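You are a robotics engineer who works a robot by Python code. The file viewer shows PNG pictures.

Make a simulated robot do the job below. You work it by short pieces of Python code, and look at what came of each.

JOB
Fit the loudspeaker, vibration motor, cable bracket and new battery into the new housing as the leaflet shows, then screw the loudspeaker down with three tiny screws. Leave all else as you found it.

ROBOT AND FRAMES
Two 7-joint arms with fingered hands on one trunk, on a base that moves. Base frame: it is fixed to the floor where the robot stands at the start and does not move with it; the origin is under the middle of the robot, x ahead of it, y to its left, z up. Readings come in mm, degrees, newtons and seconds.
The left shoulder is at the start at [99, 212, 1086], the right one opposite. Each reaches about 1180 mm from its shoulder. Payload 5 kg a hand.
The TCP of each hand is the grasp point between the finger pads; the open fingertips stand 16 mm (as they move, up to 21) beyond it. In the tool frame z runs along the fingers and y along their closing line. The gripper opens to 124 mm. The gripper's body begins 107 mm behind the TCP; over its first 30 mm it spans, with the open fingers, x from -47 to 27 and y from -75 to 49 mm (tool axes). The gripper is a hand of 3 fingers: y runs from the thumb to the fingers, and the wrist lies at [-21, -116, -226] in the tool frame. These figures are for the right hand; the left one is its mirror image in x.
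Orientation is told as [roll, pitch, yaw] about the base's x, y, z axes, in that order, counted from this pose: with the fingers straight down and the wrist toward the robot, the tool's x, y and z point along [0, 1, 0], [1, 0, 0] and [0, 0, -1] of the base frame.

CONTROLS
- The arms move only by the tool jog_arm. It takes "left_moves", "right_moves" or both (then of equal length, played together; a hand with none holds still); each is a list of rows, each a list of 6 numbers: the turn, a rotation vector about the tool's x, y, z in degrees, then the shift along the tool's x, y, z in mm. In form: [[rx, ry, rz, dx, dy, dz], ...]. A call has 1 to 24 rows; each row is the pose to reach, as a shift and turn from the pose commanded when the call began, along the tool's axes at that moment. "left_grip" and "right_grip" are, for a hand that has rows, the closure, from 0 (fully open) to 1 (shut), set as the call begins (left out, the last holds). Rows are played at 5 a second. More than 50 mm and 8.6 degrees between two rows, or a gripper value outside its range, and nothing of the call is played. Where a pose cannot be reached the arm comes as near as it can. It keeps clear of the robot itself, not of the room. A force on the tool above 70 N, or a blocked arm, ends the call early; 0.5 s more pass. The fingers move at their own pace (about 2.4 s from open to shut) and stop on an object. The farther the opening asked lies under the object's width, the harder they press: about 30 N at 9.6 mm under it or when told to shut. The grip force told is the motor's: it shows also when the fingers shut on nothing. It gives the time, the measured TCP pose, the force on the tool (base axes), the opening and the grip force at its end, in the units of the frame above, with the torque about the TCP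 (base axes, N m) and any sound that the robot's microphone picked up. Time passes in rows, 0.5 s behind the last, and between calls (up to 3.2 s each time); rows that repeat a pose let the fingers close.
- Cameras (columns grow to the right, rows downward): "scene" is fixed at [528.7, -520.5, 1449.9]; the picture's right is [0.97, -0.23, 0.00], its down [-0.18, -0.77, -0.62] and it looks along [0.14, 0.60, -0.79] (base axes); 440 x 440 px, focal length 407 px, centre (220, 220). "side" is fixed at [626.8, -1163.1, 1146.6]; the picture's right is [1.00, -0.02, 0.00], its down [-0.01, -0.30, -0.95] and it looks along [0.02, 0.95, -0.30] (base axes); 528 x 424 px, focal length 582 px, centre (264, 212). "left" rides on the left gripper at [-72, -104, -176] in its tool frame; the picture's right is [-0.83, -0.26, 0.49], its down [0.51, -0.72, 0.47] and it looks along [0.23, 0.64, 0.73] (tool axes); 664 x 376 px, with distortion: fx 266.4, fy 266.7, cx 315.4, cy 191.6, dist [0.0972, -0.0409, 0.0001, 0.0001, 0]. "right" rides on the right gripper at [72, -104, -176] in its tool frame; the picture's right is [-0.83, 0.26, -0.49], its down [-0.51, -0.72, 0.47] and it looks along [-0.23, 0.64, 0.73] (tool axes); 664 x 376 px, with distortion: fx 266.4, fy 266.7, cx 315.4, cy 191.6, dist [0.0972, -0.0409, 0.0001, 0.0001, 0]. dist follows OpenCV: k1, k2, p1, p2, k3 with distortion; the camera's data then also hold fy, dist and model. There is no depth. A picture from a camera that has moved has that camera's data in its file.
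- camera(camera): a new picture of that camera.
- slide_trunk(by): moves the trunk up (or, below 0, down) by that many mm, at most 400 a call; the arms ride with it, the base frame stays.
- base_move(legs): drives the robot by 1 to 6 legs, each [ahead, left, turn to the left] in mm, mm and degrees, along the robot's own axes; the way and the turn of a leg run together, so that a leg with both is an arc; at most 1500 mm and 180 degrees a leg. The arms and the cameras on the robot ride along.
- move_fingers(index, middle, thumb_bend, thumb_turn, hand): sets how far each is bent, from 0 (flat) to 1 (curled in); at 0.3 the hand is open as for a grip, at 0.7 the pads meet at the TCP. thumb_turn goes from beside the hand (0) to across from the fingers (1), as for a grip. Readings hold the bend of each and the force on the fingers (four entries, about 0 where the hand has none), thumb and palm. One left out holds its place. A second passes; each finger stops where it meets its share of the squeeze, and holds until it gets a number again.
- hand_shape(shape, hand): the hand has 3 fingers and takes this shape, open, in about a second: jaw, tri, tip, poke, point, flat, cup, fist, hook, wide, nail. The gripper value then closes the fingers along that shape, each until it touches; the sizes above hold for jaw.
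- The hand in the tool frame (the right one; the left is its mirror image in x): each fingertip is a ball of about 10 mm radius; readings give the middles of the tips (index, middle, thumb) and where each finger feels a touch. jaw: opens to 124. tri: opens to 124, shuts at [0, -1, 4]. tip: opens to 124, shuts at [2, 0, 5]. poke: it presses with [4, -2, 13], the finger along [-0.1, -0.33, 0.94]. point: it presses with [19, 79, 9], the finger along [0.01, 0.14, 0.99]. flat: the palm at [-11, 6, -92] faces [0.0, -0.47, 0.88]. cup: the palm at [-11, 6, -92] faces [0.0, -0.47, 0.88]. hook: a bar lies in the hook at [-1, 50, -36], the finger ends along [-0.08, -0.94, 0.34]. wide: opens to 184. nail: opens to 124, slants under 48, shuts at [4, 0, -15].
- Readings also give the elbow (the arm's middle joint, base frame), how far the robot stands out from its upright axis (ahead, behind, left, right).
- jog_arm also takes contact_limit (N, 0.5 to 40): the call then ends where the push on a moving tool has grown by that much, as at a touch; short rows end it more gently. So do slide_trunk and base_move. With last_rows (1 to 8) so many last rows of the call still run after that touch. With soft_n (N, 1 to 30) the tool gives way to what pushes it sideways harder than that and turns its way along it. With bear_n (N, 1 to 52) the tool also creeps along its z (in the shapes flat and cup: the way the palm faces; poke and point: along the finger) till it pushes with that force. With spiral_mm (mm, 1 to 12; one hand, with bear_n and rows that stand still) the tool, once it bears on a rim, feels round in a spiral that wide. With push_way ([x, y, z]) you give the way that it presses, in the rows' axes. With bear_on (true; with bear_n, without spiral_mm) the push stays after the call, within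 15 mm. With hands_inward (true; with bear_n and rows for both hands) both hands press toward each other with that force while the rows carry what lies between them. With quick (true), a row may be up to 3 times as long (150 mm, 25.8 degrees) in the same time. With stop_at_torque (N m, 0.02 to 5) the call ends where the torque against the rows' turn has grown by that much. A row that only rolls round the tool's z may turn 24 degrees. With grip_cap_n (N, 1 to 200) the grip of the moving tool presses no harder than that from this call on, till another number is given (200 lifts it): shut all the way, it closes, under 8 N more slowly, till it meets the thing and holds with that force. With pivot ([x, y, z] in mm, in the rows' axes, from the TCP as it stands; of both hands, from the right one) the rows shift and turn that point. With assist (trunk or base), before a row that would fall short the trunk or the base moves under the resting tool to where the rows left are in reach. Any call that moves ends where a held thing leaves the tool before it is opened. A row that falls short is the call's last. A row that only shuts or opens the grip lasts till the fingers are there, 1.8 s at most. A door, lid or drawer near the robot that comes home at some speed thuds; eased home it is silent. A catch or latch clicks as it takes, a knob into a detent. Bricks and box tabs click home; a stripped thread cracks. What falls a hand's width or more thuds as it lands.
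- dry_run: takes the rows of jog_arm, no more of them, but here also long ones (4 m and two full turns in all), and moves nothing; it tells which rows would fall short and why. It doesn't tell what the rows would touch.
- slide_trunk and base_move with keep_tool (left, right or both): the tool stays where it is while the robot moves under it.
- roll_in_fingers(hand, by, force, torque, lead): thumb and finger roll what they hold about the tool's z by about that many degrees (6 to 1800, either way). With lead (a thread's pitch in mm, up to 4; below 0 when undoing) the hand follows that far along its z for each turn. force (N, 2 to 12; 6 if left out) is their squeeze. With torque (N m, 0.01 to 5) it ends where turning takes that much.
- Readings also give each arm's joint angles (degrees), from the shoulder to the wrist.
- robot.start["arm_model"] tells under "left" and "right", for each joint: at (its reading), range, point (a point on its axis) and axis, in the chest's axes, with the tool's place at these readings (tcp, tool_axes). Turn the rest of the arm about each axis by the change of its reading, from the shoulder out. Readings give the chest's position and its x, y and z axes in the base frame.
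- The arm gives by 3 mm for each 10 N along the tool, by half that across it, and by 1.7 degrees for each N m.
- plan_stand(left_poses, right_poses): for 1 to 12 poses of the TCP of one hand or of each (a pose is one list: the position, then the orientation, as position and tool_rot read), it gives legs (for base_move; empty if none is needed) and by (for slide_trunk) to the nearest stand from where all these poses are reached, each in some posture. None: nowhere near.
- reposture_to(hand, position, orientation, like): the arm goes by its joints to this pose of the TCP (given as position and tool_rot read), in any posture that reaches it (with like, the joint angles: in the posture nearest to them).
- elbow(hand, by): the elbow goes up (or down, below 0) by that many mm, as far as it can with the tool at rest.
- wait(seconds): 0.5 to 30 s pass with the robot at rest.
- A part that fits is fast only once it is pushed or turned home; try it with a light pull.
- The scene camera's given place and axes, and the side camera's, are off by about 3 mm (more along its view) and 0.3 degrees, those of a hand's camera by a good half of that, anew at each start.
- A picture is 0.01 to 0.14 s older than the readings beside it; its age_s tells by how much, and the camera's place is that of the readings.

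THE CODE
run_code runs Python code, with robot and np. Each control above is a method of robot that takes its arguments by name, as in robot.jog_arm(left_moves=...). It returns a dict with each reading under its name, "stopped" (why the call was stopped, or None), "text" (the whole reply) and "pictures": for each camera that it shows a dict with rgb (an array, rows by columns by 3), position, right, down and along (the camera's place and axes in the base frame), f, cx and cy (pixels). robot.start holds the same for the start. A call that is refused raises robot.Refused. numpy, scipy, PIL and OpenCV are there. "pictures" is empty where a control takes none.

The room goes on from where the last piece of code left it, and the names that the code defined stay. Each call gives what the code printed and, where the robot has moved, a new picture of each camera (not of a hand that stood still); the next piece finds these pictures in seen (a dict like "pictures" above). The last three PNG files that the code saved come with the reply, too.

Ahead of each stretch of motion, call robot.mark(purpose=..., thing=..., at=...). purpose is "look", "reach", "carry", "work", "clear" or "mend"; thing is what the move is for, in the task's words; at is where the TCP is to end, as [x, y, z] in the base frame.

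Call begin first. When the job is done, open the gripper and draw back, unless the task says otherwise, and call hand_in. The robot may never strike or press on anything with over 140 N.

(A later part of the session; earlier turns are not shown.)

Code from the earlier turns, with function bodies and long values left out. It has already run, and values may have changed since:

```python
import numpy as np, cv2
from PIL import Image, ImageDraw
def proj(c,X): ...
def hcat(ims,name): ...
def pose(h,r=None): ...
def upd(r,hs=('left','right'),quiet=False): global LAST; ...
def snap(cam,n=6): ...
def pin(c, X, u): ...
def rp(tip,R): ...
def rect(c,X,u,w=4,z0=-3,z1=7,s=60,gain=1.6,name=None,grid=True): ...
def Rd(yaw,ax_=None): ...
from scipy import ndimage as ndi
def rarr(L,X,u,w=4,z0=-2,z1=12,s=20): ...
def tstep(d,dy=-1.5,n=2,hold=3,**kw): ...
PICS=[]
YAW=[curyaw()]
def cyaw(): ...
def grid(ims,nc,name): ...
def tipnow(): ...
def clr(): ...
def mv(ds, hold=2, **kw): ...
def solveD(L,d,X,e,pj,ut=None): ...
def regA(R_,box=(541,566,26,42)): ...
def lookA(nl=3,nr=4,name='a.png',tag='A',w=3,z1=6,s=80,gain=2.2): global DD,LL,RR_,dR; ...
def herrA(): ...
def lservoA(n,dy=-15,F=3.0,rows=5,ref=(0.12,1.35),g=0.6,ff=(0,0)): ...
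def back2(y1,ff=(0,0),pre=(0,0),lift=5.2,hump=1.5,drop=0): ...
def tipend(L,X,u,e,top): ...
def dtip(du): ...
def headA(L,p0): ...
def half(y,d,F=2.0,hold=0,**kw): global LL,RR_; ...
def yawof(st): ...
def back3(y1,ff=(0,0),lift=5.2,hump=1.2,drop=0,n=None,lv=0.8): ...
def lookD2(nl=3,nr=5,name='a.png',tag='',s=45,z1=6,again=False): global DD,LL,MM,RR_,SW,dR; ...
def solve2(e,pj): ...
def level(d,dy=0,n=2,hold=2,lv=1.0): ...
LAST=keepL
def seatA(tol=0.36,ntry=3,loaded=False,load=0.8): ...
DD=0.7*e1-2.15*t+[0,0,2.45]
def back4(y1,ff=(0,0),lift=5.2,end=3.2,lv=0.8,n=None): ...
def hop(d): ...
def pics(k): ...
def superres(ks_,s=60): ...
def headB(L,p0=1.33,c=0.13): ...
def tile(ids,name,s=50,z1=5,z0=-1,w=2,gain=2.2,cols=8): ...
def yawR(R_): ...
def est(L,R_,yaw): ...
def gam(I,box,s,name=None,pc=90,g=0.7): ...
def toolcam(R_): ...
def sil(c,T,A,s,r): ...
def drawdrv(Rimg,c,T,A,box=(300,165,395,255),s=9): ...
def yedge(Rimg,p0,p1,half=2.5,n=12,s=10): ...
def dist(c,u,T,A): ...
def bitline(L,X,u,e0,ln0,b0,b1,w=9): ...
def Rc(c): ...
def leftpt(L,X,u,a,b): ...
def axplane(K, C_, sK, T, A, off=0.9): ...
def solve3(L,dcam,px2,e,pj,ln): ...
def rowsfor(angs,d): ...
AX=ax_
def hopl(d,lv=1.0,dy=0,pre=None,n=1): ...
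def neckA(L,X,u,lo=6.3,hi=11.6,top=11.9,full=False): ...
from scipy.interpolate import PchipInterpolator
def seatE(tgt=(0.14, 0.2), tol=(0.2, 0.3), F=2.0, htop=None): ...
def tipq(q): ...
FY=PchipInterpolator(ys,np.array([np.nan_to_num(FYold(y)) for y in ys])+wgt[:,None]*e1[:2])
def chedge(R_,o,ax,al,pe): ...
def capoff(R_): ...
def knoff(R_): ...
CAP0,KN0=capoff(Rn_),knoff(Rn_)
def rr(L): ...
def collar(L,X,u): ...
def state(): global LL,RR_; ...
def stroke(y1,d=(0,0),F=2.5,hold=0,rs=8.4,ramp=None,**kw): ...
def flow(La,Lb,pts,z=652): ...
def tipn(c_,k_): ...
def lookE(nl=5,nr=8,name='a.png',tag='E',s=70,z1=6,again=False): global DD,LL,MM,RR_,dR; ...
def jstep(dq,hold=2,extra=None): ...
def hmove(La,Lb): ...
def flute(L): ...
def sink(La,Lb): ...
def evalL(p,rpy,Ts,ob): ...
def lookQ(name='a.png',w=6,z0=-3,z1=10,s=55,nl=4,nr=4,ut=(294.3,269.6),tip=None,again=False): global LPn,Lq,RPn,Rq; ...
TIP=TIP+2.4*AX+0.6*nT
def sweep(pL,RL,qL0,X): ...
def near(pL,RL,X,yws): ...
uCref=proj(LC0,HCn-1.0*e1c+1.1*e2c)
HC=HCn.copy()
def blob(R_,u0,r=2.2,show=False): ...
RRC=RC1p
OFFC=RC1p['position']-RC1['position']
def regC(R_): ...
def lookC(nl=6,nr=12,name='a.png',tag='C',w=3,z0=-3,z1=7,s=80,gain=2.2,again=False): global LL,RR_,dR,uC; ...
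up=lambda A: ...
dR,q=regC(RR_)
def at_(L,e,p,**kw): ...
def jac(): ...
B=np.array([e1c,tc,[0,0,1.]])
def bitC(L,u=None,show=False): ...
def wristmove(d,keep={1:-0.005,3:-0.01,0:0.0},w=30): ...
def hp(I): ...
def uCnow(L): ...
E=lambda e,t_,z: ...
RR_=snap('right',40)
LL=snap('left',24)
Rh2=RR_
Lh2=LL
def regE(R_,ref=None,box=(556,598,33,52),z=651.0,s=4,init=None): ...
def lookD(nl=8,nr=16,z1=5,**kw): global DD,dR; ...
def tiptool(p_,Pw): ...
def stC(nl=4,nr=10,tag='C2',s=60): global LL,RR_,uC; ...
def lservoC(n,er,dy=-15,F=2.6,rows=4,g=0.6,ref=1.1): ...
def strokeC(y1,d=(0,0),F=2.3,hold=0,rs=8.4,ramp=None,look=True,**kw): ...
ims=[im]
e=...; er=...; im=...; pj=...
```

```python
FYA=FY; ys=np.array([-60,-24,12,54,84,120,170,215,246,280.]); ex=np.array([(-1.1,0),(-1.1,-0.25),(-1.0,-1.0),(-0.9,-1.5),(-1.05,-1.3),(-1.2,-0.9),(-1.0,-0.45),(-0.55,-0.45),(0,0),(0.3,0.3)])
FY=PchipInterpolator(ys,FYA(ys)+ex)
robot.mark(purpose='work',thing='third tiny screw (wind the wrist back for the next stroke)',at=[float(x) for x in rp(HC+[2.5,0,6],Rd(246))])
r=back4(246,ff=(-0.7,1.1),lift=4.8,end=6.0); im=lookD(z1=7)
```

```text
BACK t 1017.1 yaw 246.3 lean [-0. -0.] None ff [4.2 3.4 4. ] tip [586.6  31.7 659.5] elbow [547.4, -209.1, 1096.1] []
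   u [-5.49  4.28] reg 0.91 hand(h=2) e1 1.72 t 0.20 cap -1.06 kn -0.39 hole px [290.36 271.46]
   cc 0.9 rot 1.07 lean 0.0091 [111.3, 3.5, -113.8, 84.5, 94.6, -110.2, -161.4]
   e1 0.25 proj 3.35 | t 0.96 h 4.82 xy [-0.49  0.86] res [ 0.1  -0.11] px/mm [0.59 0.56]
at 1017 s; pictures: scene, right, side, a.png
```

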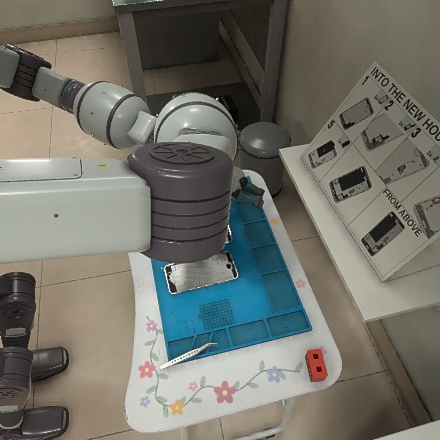

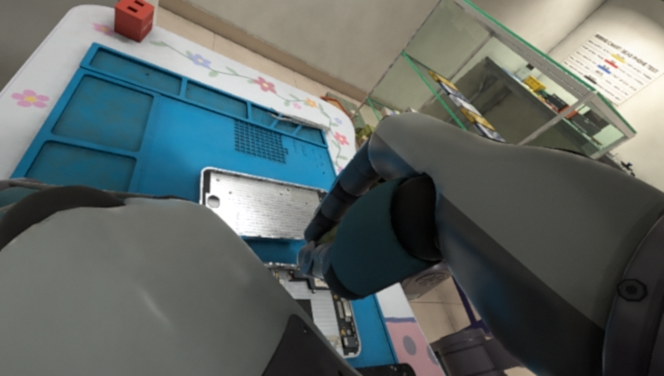

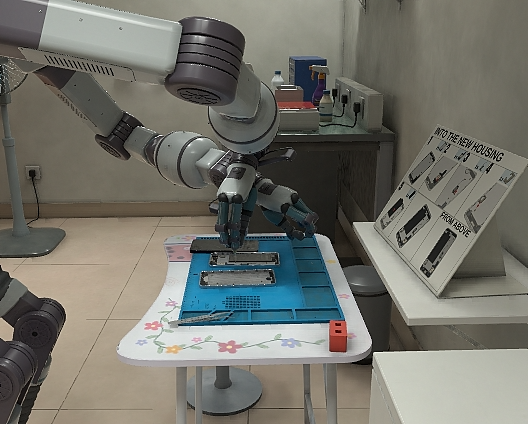

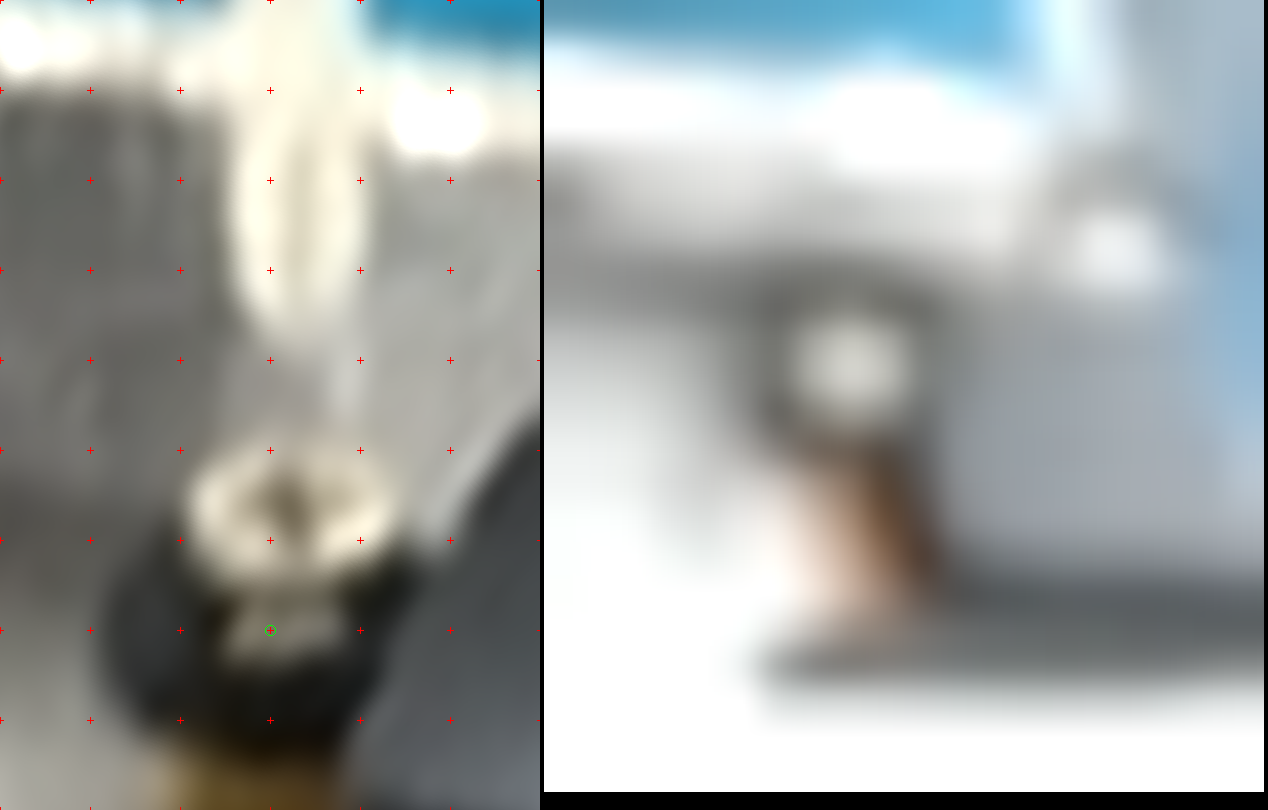

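```python
Rh3=snap('right',40); Lh3=snap('left',16); uC=uCnow(Lh3)
def cen(R_,u0,r=1.9):
    g=np.asarray(R_['rgb'],np.float32)[...,0]; u=np.array(u0,float)
    for it in range(5):
        X,Y=np.meshgrid(np.arange(-3,3.01,0.25),np.arange(-3,3.01,0.25)); G=cv2.remap(g,(X+u[0]).astype(np.float32),(Y+u[1]).astype(np.float32),cv2.INTER_CUBIC); m=np.hypot(X,Y)<r
        w=np.clip(G-0.5*(G[m].max()+np.percentile(G[m],10)),0,None)*m; u=u+np.array([(w*X).sum(),(w*Y).sum()])/w.sum()
    return u
uh=cen(Rh3,(291.1,271.7)); d,cc,th,o=regE(Rh3); Xh=HC+E(0.22,0,1.6); print(uh,proj(d,Xh))
cs=[p_ for p_ in PICS if p_[1]=='C']
for i in (3,4,5,6,12,17,19): print(cs[i][0],cen(cs[i][3],(293,270.1)).round(2),round(capoff(cs[i][3])-CAP0,2))
print(capoff(Rh3)-CAP0,knoff(Rh3)-KN0)
ims=[gam(R_['rgb'],(300,165,395,262),5,pc=92) for R_ in (Rh2,Rh3)]; hcat(ims,'a.png')
ims=[gam(R_['rgb'],(284,255,312,280),16,pc=90) for R_ in (Rh2,Rh3)]; hcat(ims,'b.png')
hcat([rect(L,HC,uCnow(L),w=5,z0=-2,z1=26,s=30,gain=1.5) for L in (Lh2,Lh3)],'c.png')
```

```text
[291.1  271.69] [291.01 270.79]
941.1 [293.08 270.25] -1.24
942.2 [294. 266.] -1.81
943.4 [292.97 270.04] -1.97
944.7 [293.02 270.16] -1.55
986.5 [293.32 269.9 ] -1.25
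993.1 [293.1  270.11] -1.68
996.4 [293.15 269.63] -2.02
-1.0924838654583873 -0.3957209013349612
at 1017 s; pictures: a.png, b.png, c.png
```

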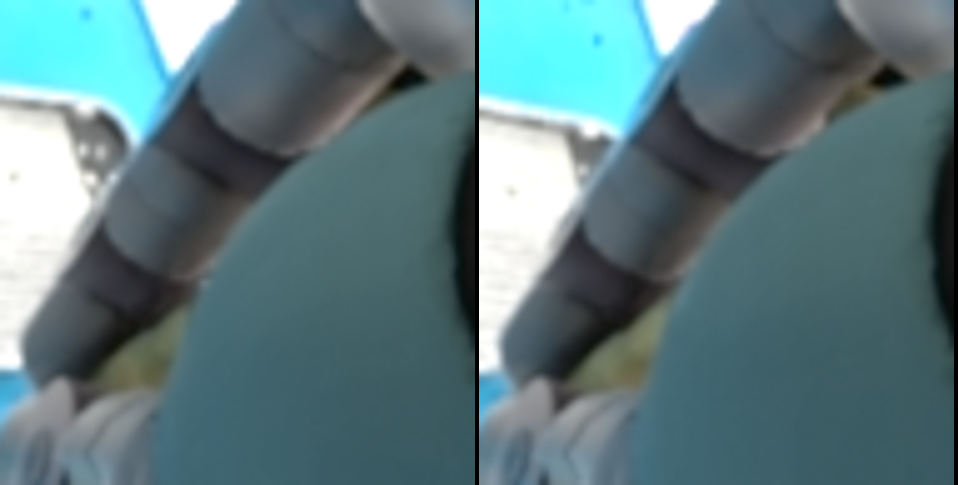

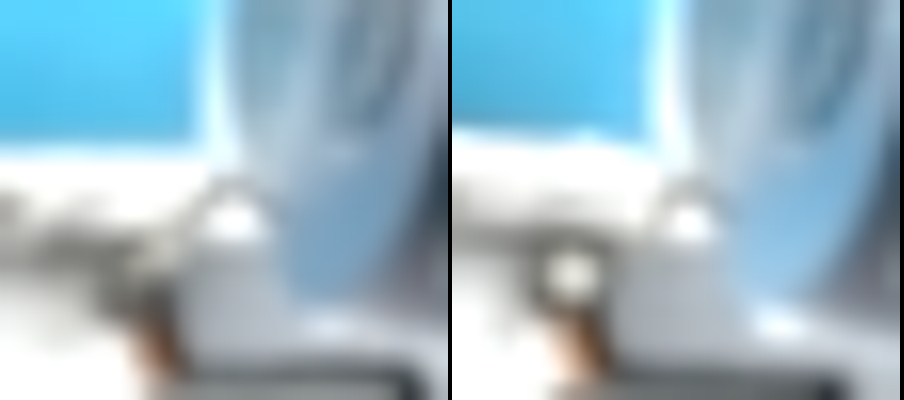

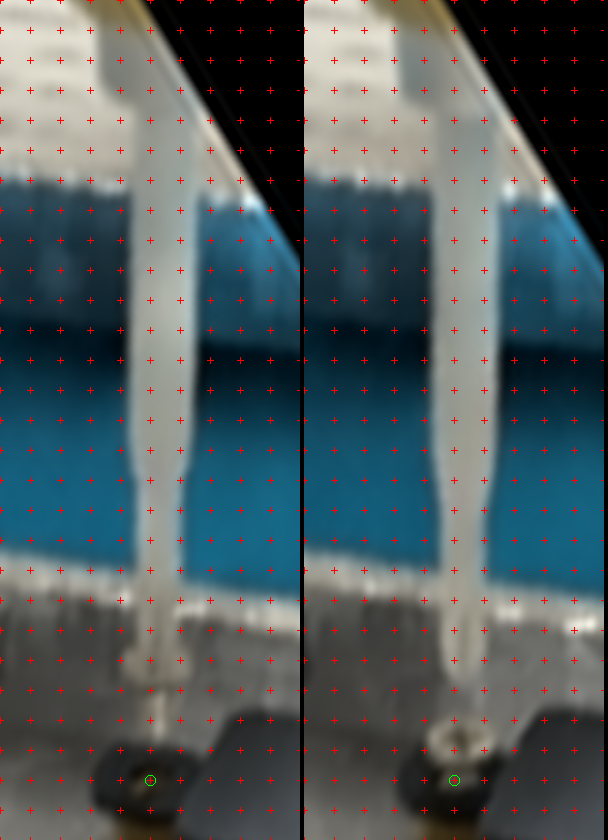

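```python
c2=[p_ for p_ in PICS if p_[1]=='C2']
lst=[(Rh2,'990'),(cs[16][3],'992'),(cs[20][3],'997')]+[(p_[3],str(p_[0])) for p_ in (c2[5],c2[6],c2[7],c2[8])]+[(Rh3,'now')]
ims=[]
for R_,nm in lst:
    im=gam(R_['rgb'],(360,168,392,200),8,pc=85); ImageDraw.Draw(im).text((2,2),nm+' %.2f %.2f'%(capoff(R_)-CAP0,knoff(R_)-KN0),fill='red'); ims.append(im)
for R_,nm in lst: ims.append(gam(R_['rgb'],(310,216,342,248),8,pc=85))
grid(ims,4,'a.png')
hcat([gam(R_['rgb'],(288,258,304,276),26,pc=99) for R_ in (Rh2,cs[16][3],Rh3)],'b.png')
for p_ in cs[15:]+c2: 
    st=p_[2]['st']; print(p_[0],st['right_fingertips'],st['right_touch'],st['right_bend'])
```

```text
990.9 [[2.8, 13.4, 4.3], [-14.9, 8.6, 4.1], [1.1, -6.6, 1.8]] [[-0.9, 8.9, 3.5], [-7.7, 7.0, 3.7], [-1.6, 1.2, 3.4]] [0.66, 0.7, 0.72, 1.0]
992.0 [[2.8, 13.4, 4.3], [-14.9, 8.6, 4.1], [1.1, -6.6, 1.8]] [[-1.4, 8.8, 4.1], [-8.3, 7.4, 4.7], [-1.9, 1.0, 3.0]] [0.66, 0.7, 0.72, 1.0]
993.1 [[2.8, 13.4, 4.3], [-14.9, 8.6, 4.1], [1.1, -6.6, 1.8]] [[-0.4, 8.5, 2.9], [-7.9, 6.5, 3.8], [-1.5, 1.2, 2.6]] [0.66, 0.7, 0.72, 1.0]
995.0 [[2.8, 13.4, 4.3], [-14.9, 8.6, 4.1], [1.1, -6.6, 1.8]] [[-0.3, 8.7, 4.6], [-8.2, 7.4, 4.7], [-1.8, 1.1, 2.6]] [0.66, 0.7, 0.72, 1.0]
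996.4 [[2.8, 13.4, 4.3], [-14.9, 8.6, 4.1], [1.1, -6.6, 1.8]] [[-1.3, 9.4, 4.5], [-7.9, 6.9, 3.5], [-1.9, 1.4, 2.7]] [0.66, 0.7, 0.72, 1.0]
997.5 [[2.8, 13.4, 4.3], [-14.9, 8.6, 4.1], [1.1, -6.6, 1.8]] [[-1.5, 9.1, 4.1], [-7.4, 7.1, 4.1], [-2.5, 0.7, 2.7]] [0.66, 0.7, 0.72, 1.0]
1017.1 [[2.8, 13.4, 4.3], [-14.9, 8.6, 4.1], [1.1, -6.6, 1.8]] [[-0.8, 9.4, 4.3], [-7.5, 6.6, 3.8], [-1.7, 1.7, 3.0]] [0.66, 0.7, 0.72, 1.0]
997.5 [[2.8, 13.4, 4.3], [-14.9, 8.6, 4.1], [1.1, -6.6, 1.8]] [[-1.5, 9.1, 4.1], [-7.4, 7.1, 4.1], [-2.5, 0.7, 2.7]] [0.66, 0.7, 0.72, 1.0]
999.1 [[2.8, 13.4, 4.3], [-14.9, 8.6, 4.1], [1.1, -6.6, 1.8]] [[-2.3, 9.0, 3.8], [-8.2, 7.0, 3.7], [-1.8, 1.8, 2.5]] [0.66, 0.7, 0.72, 1.0]
1001.2 [[2.8, 13.4, 4.3], [-14.9, 8.6, 4.1], [1.1, -6.6, 1.8]] [[-1.0, 9.4, 4.2], [-8.0, 6.6, 3.5], [-2.2, 0.9, 3.5]] [0.66, 0.7, 0.72, 1.0]
1002.5 [[2.8, 13.4, 4.3], [-14.9, 8.6, 4.1], [1.1, -6.6, 1.8]] [[-0.7, 8.8, 4.3], [-8.0, 7.2, 3.6], [-1.4, 1.0, 3.0]] [0.66, 0.7, 0.72, 1.0]
1003.9 [[2.8, 13.4, 4.3], [-14.9, 8.6, 4.1], [1.1, -6.6, 1.8]] [[-1.4, 8.9, 4.0], [-8.3, 6.9, 3.9], [-1.1, 1.5, 3.1]] [0.66, 0.7, 0.72, 1.0]
1005.4 [[2.8, 13.4, 4.3], [-14.9, 8.6, 4.1], [1.1, -6.6, 1.8]] [[-0.8, 8.7, 3.9], [-8.0, 7.2, 4.0], [-1.8, 0.6, 3.5]] [0.66, 0.7, 0.72, 1.0]
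1007.3 [[2.8, 13.4, 4.3], [-14.9, 8.6, 4.1], [1.1, -6.6, 1.8]] [[-0.7, 8.4, 3.7], [-7.7, 7.6, 4.5], [-1.7, 0.5, 4.4]] [0.66, 0.7, 0.72, 1.0]
1009.4 [[2.8, 13.4, 4.3], [-14.9, 8.6, 4.1], [1.1, -6.6, 1.8]] [[-1.1, 8.7, 4.4], [-8.1, 6.8, 4.5], [-2.0, 1.2, 2.5]] [0.66, 0.7, 0.72, 1.0]
1012.0 [[2.8, 13.4, 4.3], [-14.9, 8.6, 4.1], [1.1, -6.6, 1.8]] [[-1.4, 8.5, 3.8], [-8.4, 6.7, 3.7], [-2.2, 0.6, 3.1]] [0.66, 0.7, 0.72, 1.0]
at 1017 s; pictures: a.png, b.png
```

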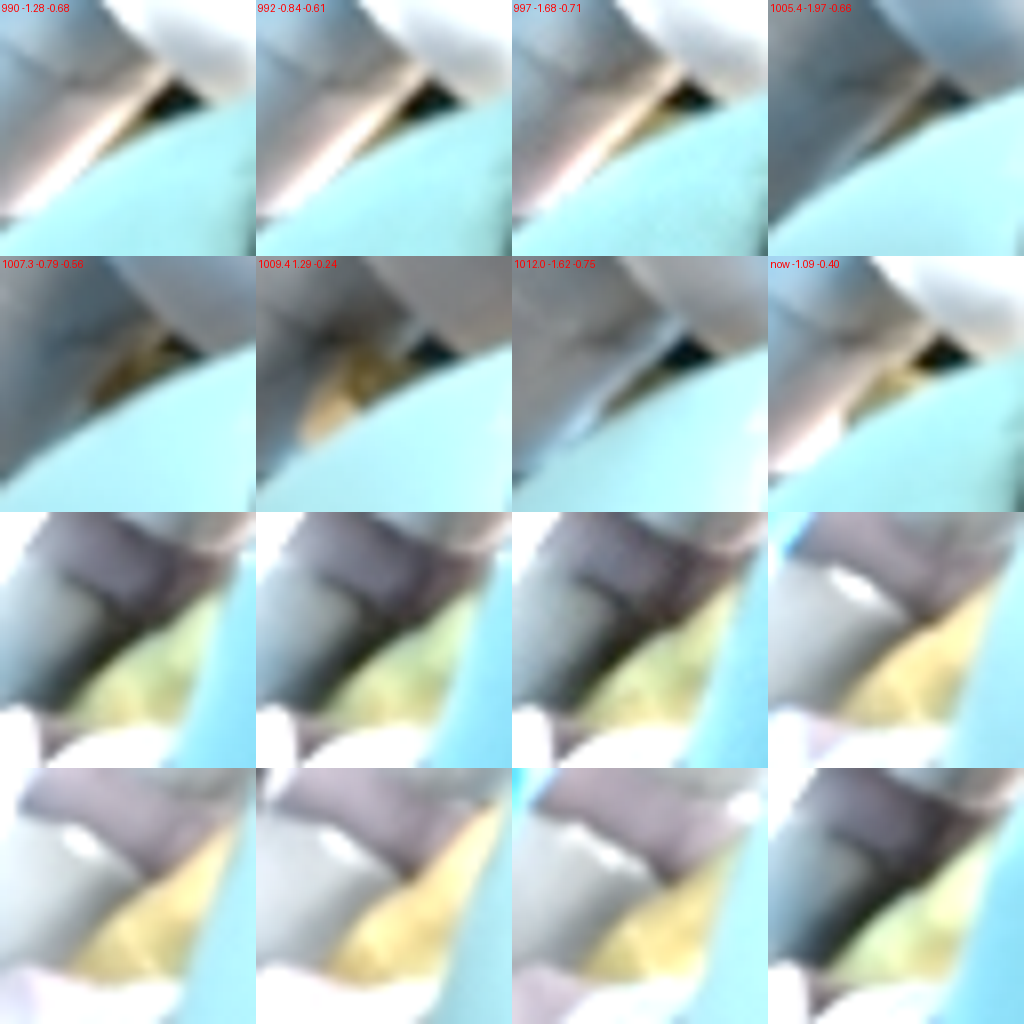

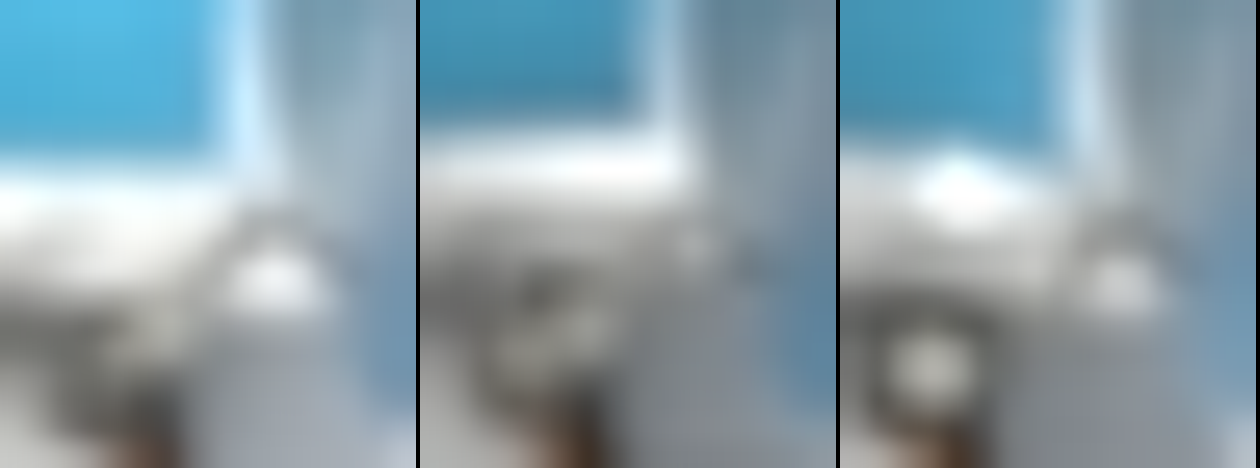

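```python
RRC0=RRC; OFFC0=OFFC
d,cc,th,o=regE(Rh3); RRC=pin(d,Xh,uh); OFFC=RRC['position']-Rh3['position']
UC=[np.array([293.6,270.8])]
def yarea(R_):
    I=np.asarray(R_['rgb'],np.float32)[172:194,362:386]; I=cv2.resize(I,None,fx=4,fy=4,interpolation=cv2.INTER_CUBIC); y=(I[...,1]-I[...,2])/(I[...,1]+I[...,2]+8); return float(np.clip((y-0.04)/0.1,0,1).sum()/16)
print([(nm,round(yarea(R_),1)) for R_,nm in lst])
def lookR(nl=8,nr=12,z1=5,name='a.png',again=False):
    global LL,RR_,uC,dR,DD
    if not again: LL=snap('left',nl); RR_=snap('right',nr)
    uC=uCnow(LL); dR,cc,th,o=regE(RR_); e,ln,s=bitC(LL,uC)
    print('   u',(uC-uCref).round(1),'cc',cc,'rot',th,'lean %.3f cap %.2f kn %.2f ya %.1f'%(ln,capoff(RR_)-CAP0,knoff(RR_)-KN0,yarea(RR_)),LAST['right_joint angles']); DD=solveD(LL,dR,HC,e,s-6.52,UC[0])
    if not again: PICS.append((LAST['t'],'R',LL,RR_,DD,LAST.get('right_mean force')))
    a=rect(LL,HC,uC,w=3,z0=-2,z1=z1,s=100,gain=1.8)
    if name: hcat([a,gam(RR_['rgb'],(285,262,303,280),int(a.size[1]/18),pc=92)],name)
    return a
im=lookR(again=True,name=None)
robot.mark(purpose='reach',thing='third tiny screw (set the bit in its recess)',at=[float(x) for x in pose('right')[0]+E(0,-1.0,-3.5)])
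r=mv([E(0,-0.3,-0.9),E(0,-0.45,-1.9)],hold=3); im=lookR()
```

```text
[('990', 19.3), ('992', 21.1), ('997', 37.1), ('1005.4', 11.0), ('1007.3', 48.6), ('1009.4', 87.4), ('1012.0', 7.7), ('now', 46.8)]
   u [-5.5  4.3] cc 0.98 rot 0.04 lean 0.009 cap -1.06 kn -0.39 ya 46.8 [111.3, 3.5, -113.8, 84.5, 94.6, -110.2, -161.4]
   e1 0.25 proj 3.25 | t 1.14 h 4.83 xy [-0.54  1.04] res [ 0.49 -0.52] px/mm [0.59 0.56]
t 1018.2 None F [0.43, 0.16, -0.52] ff [4.2 3.4 4. ] tip [585.8  29.9 657. ] []
   u [-5.9  4.3] cc 0.91 rot -1.11 lean 0.012 cap -1.17 kn -0.39 ya 45.5 [111.2, 3.5, -113.8, 84.5, 94.4, -110.1, -161.4]
   e1 0.19 proj 1.78 | t 1.33 h 3.15 xy [-0.53  1.23] res [ 0.17 -0.18] px/mm [0.58 0.56]
at 1018 s; pictures: scene, side, a.png
```

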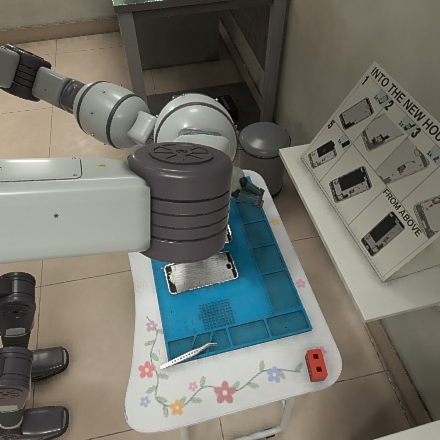

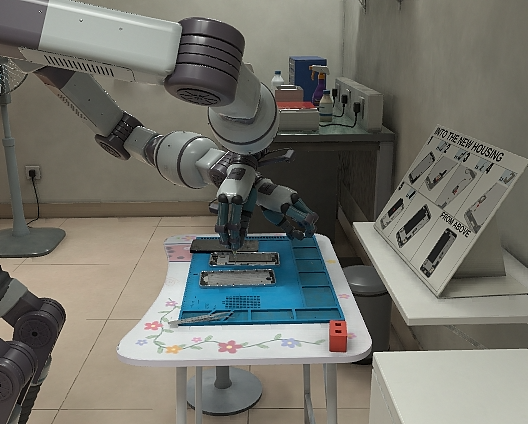

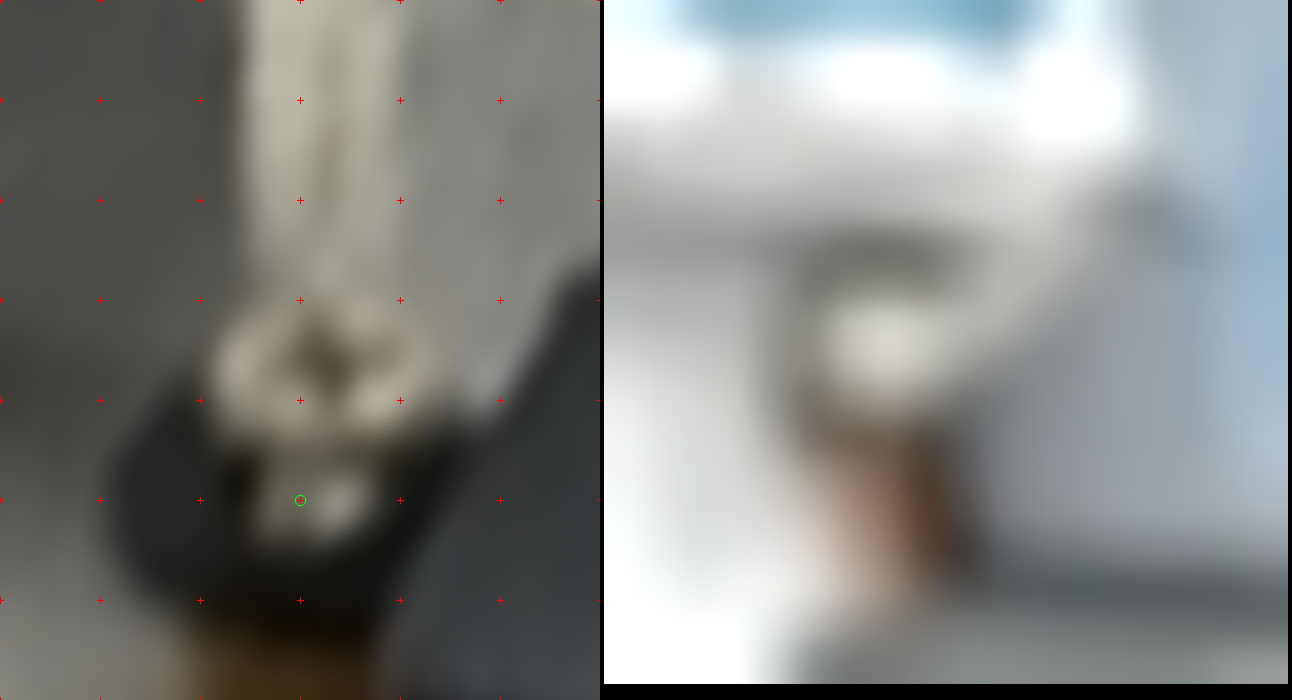

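```python
r=mv([E(0,-0.55,-0.15),E(0,-1.1,-0.45)],hold=3); im=lookR()
```

```text
t 1019.3 None F [0.25, -0.32, -0.72] ff [4.2 3.4 4. ] tip [586.5  27.6 657.9] []
   u [-5.9  4.3] cc 0.95 rot -0.35 lean 0.011 cap -1.23 kn -0.32 ya 43.9 [111.2, 3.6, -113.8, 84.6, 94.4, -110.1, -161.5]
   e1 0.01 proj 2.68 | t -0.44 h 2.98 xy [ 0.1  -0.43] res [ 0.3  -0.32] px/mm [0.59 0.56]
at 1019 s; pictures: scene, side, a.png
```

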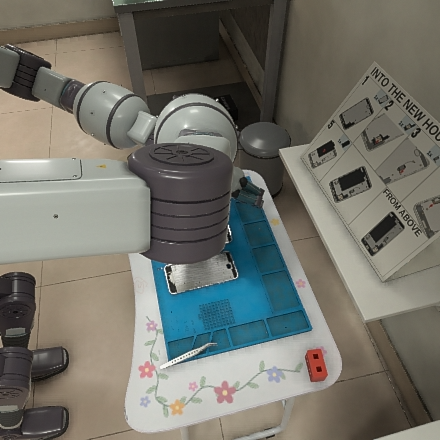

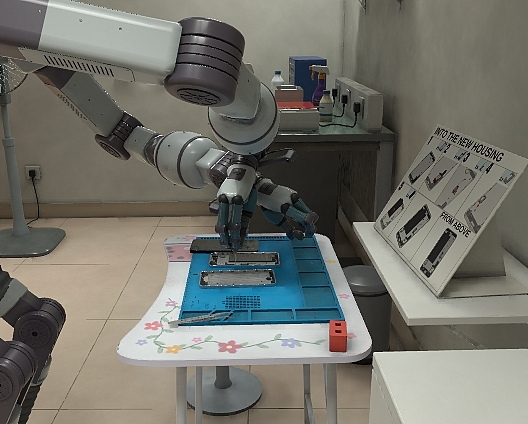

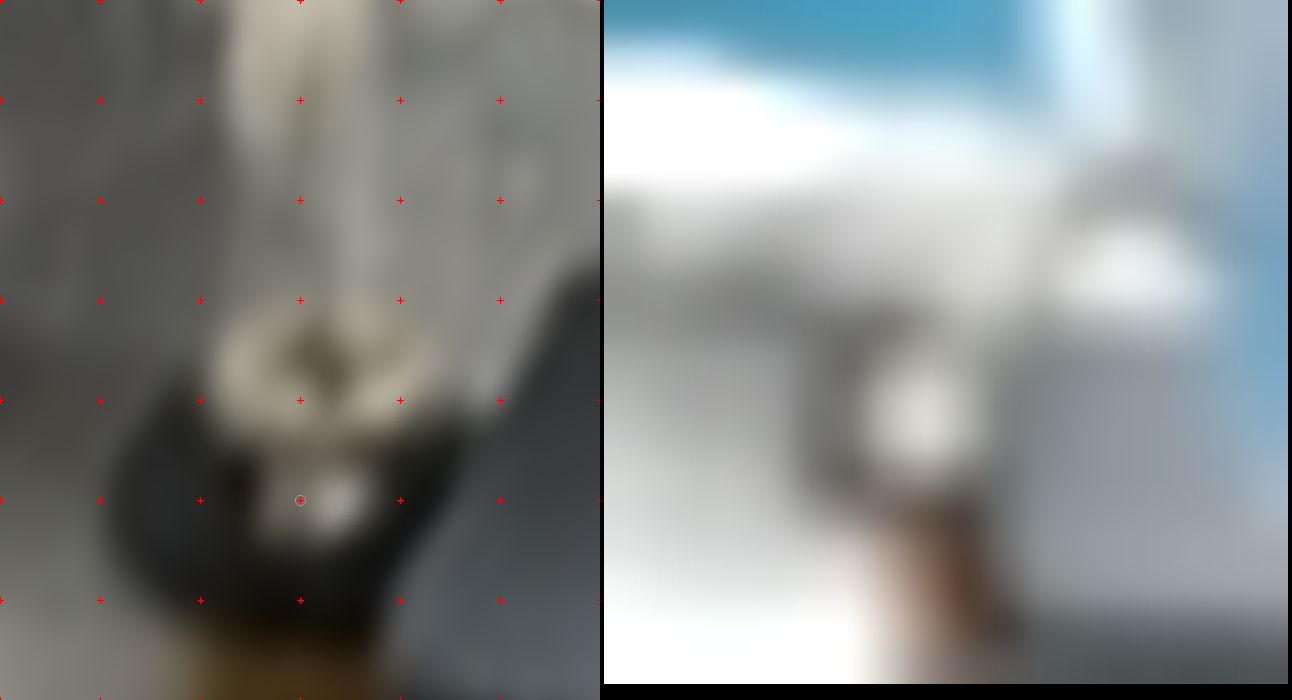

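```python
J=jac(); Nn=np.linalg.svd(J)[2][-1]; Jt=B@J[:3]
dq=wristmove((0.2,0.42,-1.4),keep={1:0.01})
r=jstep([list(dq/2),list(dq)],hold=3); im=lookR()
```

```text
dq [-0.11  0.01 -0.   -0.06 -0.04  0.14 -0.01] tip [ 0.2   0.42 -1.39] rot [ 0.12  0.02 -0.07]
expect [-0.31  0.35 -1.39]
t 1020.4 [111.1, 3.5, -113.8, 84.4, 94.3, -110.1, -161.4] [0.31, -0.02, 0.0]
   u [-5.9  4.4] cc 0.8 rot -0.7 lean 0.016 cap -1.79 kn -0.49 ya 16.3 [111.1, 3.5, -113.8, 84.4, 94.3, -110.1, -161.4]
   e1 0.22 proj 1.03 | t 0.93 h 1.94 xy [-0.45  0.84] res [ 0.16 -0.17] px/mm [0.59 0.56]
at 1020 s; pictures: scene, side, a.png
```

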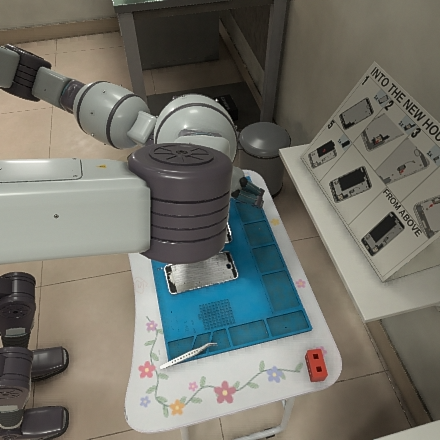

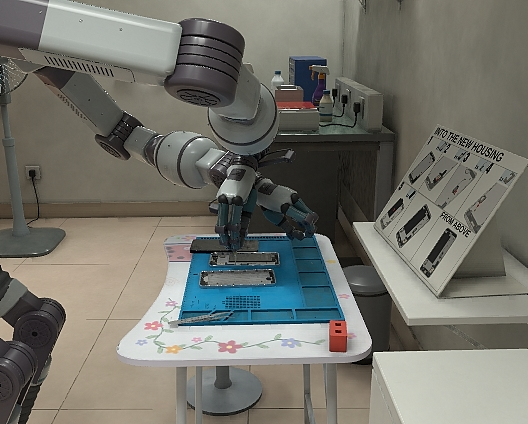

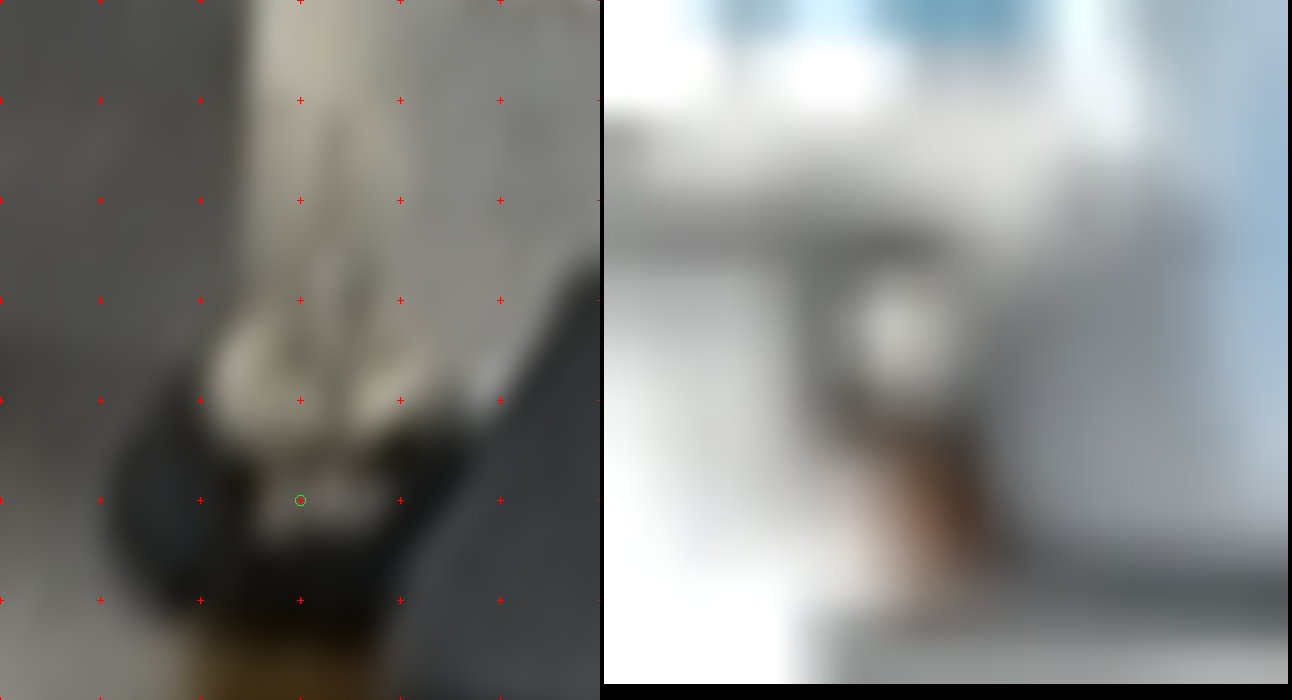

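```python
robot.mark(purpose='work',thing='third tiny screw (drive it)',at=[float(x) for x in pose('right')[0]+[0,0,-1.2]])
r=tstep(E(0,-0.25,-1.1),dy=-5,n=3,hold=1); YAW[0]=241; er,e,pj,im=stC(nl=6,s=90); print(yarea(RR_)); ims=[im]
if abs(e-0.25)<0.2 and pj<1.15:
    er,e,pj,im=strokeC(180,d=(0.1,-0.3),ramp=3); ims.append(im); print(yarea(RR_))
hcat(ims,'a.png')
```

```text
t 1021.3 yaw -118.7 None F None ff [4.4 3.6 4.5]
   yaw 241 u [-6.4  4.4] e1 0.24 pj 0.89 lean 0.015 (hand 0.001) cap -1.11 kn -0.37 | off e1 0.35 n 0.10 err [-0.27 -0.26] F None
44.3128662109375
t 1023.5 yaw 179.8 None F [0.7, 0.1, 3.3] ff [4.6 4.1 4.7] tip [585.6  31.2 656.3] []
   yaw 180 u [-5.9  5.5] e1 0.30 pj 0.89 lean 0.019 (hand -0.003) cap -0.68 kn -0.57 | off e1 0.58 n 0.65 err [-0.47 -0.43] F None
28.184707641601562
at 1023 s; pictures: scene, right, side, a.png
```

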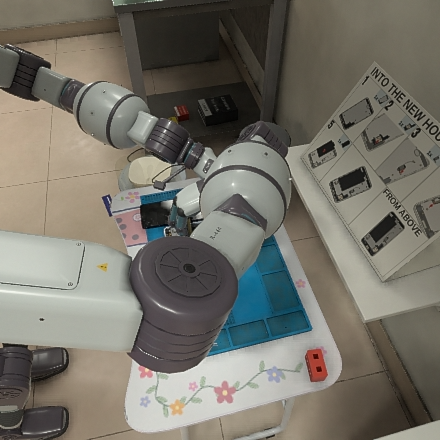

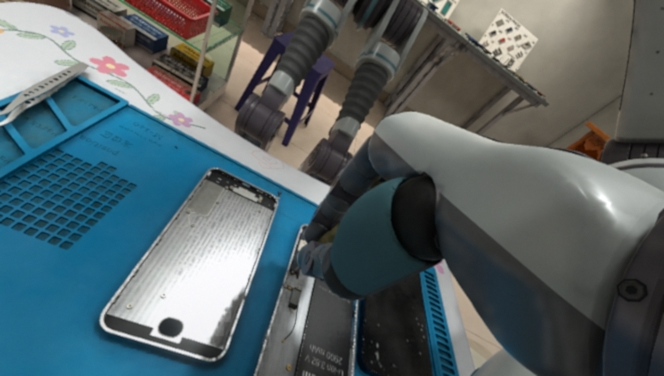

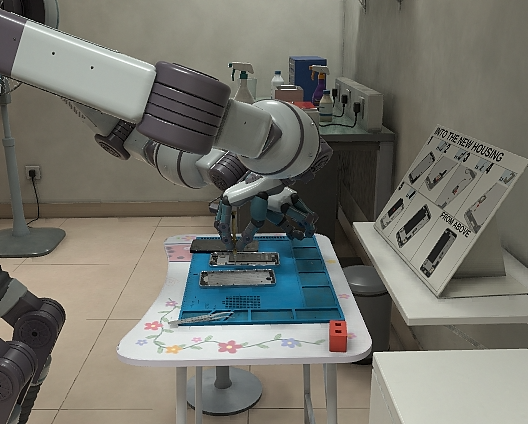

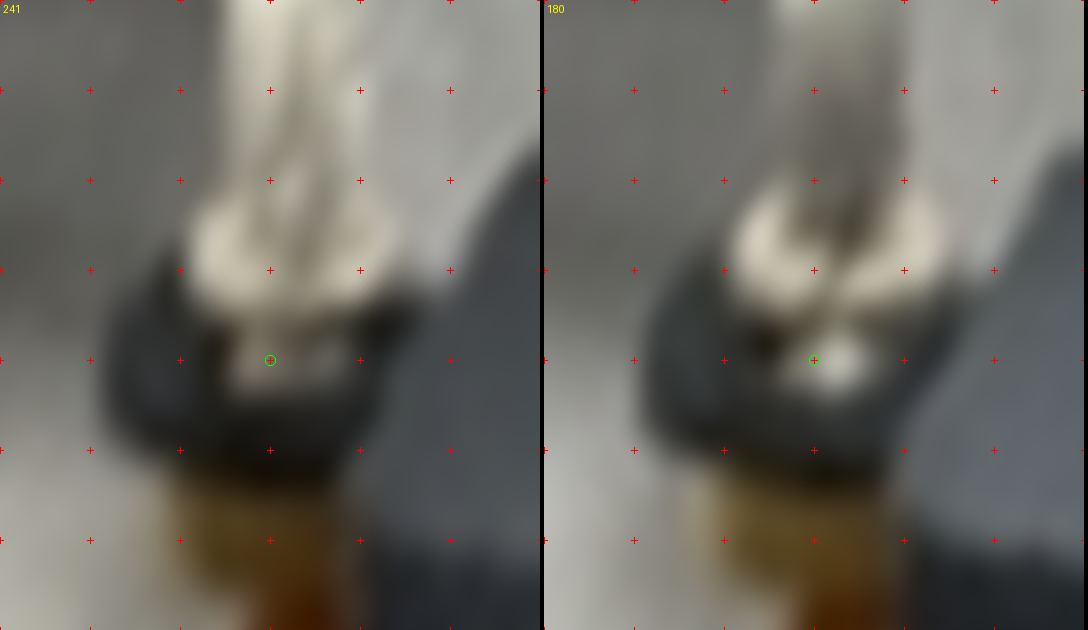

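```python
er,e,pj,im=strokeC(63,d=(0.15,0.15),ramp=3); ims=[im]; print(yarea(RR_))
if abs(e-0.27)<0.25 and abs(pj-0.8)<0.3:
    er,e,pj,im=strokeC(-24,d=-0.3*np.clip(er,-1,1)); ims.append(im); print(yarea(RR_))
hcat(ims,'a.png'); print(LAST['right_joint angles'])
```

```text
t 1026.8 yaw 63.0 None F [-0.2, 0.1, 2.6] ff [4.9 4.4 4.8] tip [585.3  29.  656.4] []
   yaw 63 u [-5.9  5.4] e1 0.31 pj 1.13 lean 0.007 (hand 0.000) cap -0.61 kn -0.63 | off e1 0.10 n 0.57 err [-0.23  0.46] F None
16.08181381225586
[85.7, 45.5, -86.5, 116.4, 49.8, -35.8, 15.0]
at 1027 s; pictures: scene, right, side, a.png
```

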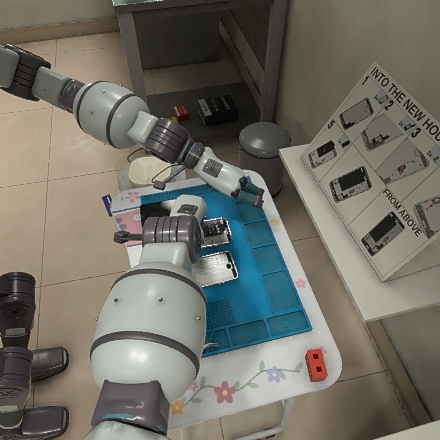

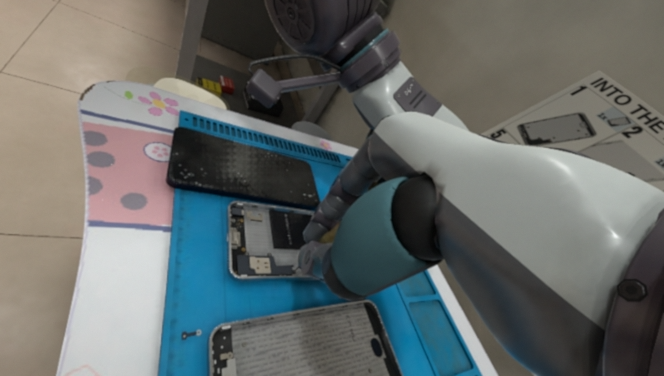

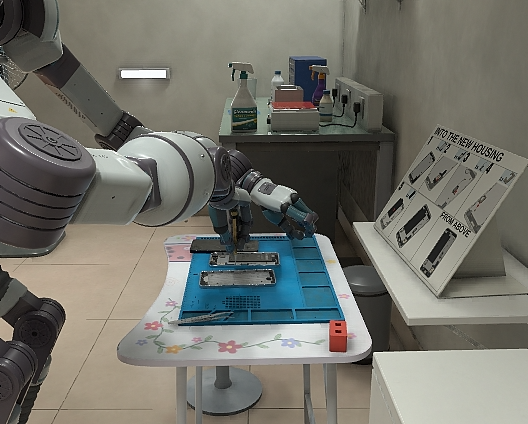

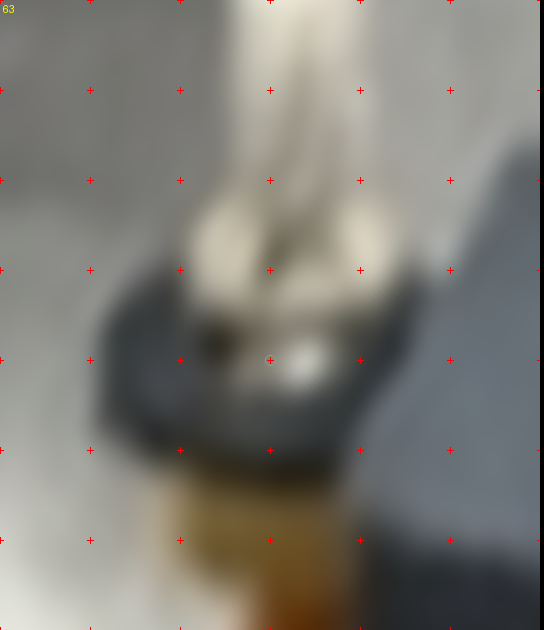

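```python
er,e,pj,im=strokeC(-24); print(yarea(RR_))
def headC(L,p0=1.2,c=0.25,u=None):
    u=uCnow(L) if u is None else u; I,a,b=rarr(L,HC,u,w=3,z0=-3,z1=4,s=20); g=ndi.gaussian_filter(I[...,0],1.0)
    def edge(prof,lo,hi,sg):
        gr=sg*np.gradient(prof)*((b>lo)&(b<hi)); k=gr.argmax(); w=np.clip(gr-0.5*gr[k],0,None)*(abs(b-b[k])<0.5); return (w*b).sum()/w.sum()
    bot=[edge(g[:,abs(a-c-s_*0.75)<0.15].mean(1),p0-1.2,p0,-1) for s_ in (-1,1)]; top=edge(g[:,abs(a-c+0.85)<0.12].mean(1),p0,p0+1.1,1)
    return np.round([top,*bot,(top+bot[0])/2],2)
c2=[p_ for p_ in PICS if p_[1]=='C2']
for p_ in c2[3:]: print(p_[0],headC(p_[2]))
hcat([rect(p_[2],HC,uCnow(p_[2]),w=3,z0=-2,z1=5,s=70,gain=2.0) for p_ in (c2[8],c2[-2],c2[-1])],'a.png')
```

```text
t 1029.5 yaw -23.9 None F [1.2, 0.3, 1.4] ff [5.  4.3 4.7] tip [585.7  29.4 655.9] []
   yaw -24 u [-6.   4.3] e1 0.32 pj 0.86 lean 0.009 (hand 0.002) cap -1.76 kn -0.76 | off e1 0.18 n -0.52 err [-0.09 -0.51] F None
12.460319519042969
1002.5 [1.85 0.73 0.79 1.29]
1003.9 [1.63 0.55 0.69 1.09]
1005.4 [1.66 0.6  0.72 1.13]
1007.3 [1.82 0.81 0.84 1.31]
1009.4 [1.74 0.63 0.75 1.19]
1012.0 [1.67 0.62 0.73 1.15]
1021.3 [1.68 0.58 0.68 1.13]
1023.5 [1.72 0.6  0.74 1.16]
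1026.8 [1.67 0.57 0.65 1.12]
1029.5 [1.62 0.53 0.58 1.08]
at 1029 s; pictures: scene, right, side, a.png
```

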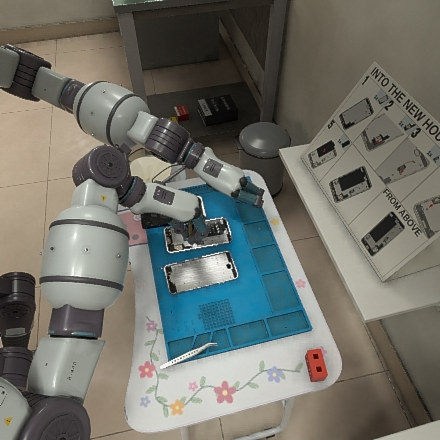

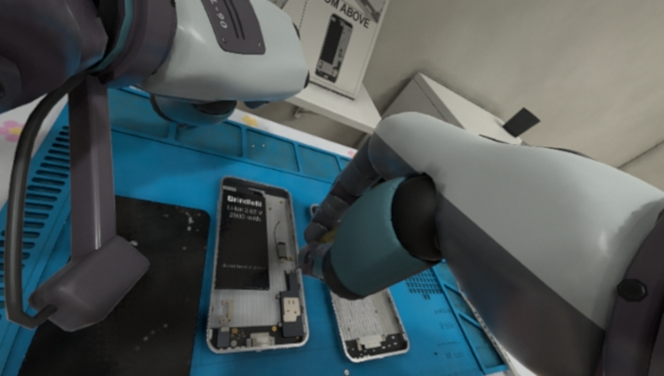

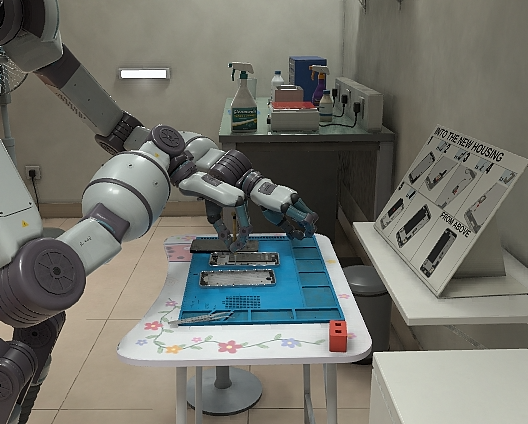

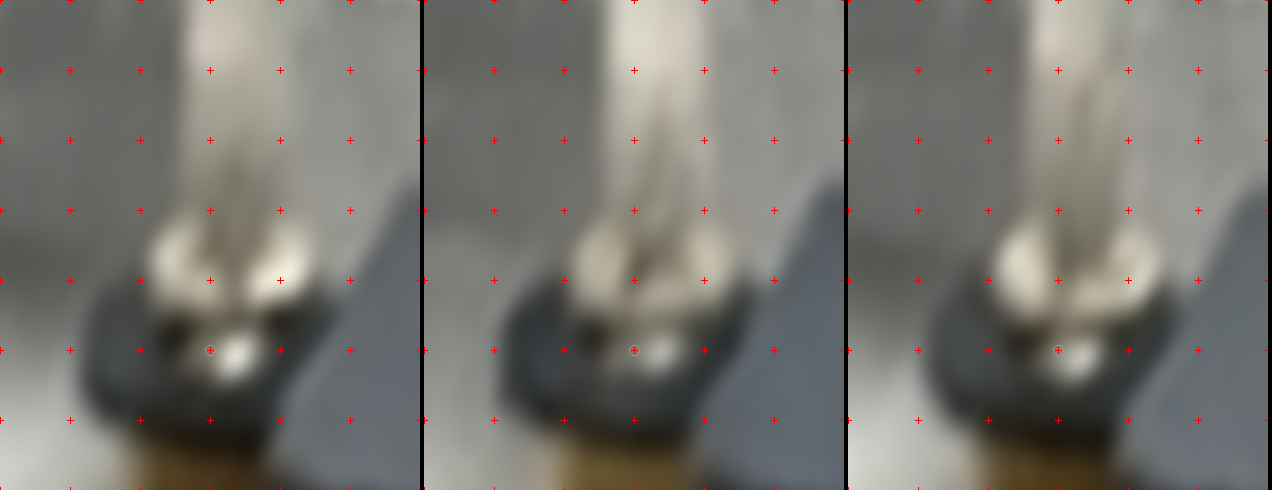

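```python
robot.mark(purpose='work',thing='third tiny screw (wind the wrist back for the next stroke)',at=[float(x) for x in rp(HC+[2.5,0,5],Rd(246))])
r=back4(246,ff=(-0.55,0.15),lift=4.8,end=5.3); im=lookR(z1=6,nr=20); uh=cen(RR_,proj(dR,HC+E(0.22,0,1.45))); print(uh,proj(dR,HC+E(0.22,0,1.45)),headC(LL))
```

```text
BACK t 1034.5 yaw 245.8 lean [ 0. -0.] None ff [4.2 3.3 4. ] tip [585.8  30.2 660. ] elbow [554.3, -203.4, 1108.5] []
   u [-5.5  4.3] cc 0.84 rot -0.26 lean 0.021 cap -0.73 kn -0.53 ya 24.5 [113.2, 3.0, -115.7, 84.9, 96.8, -108.5, -160.8]
   e1 0.12 proj 4.63 | t 0.31 h 5.93 xy [-0.2   0.27] res [ 0.67 -0.72] px/mm [0.6  0.56]
[290.61 273.58] [290.76 273.26] [1.66 0.59 0.62 1.13]
at 1034 s; pictures: scene, right, side, a.png
```

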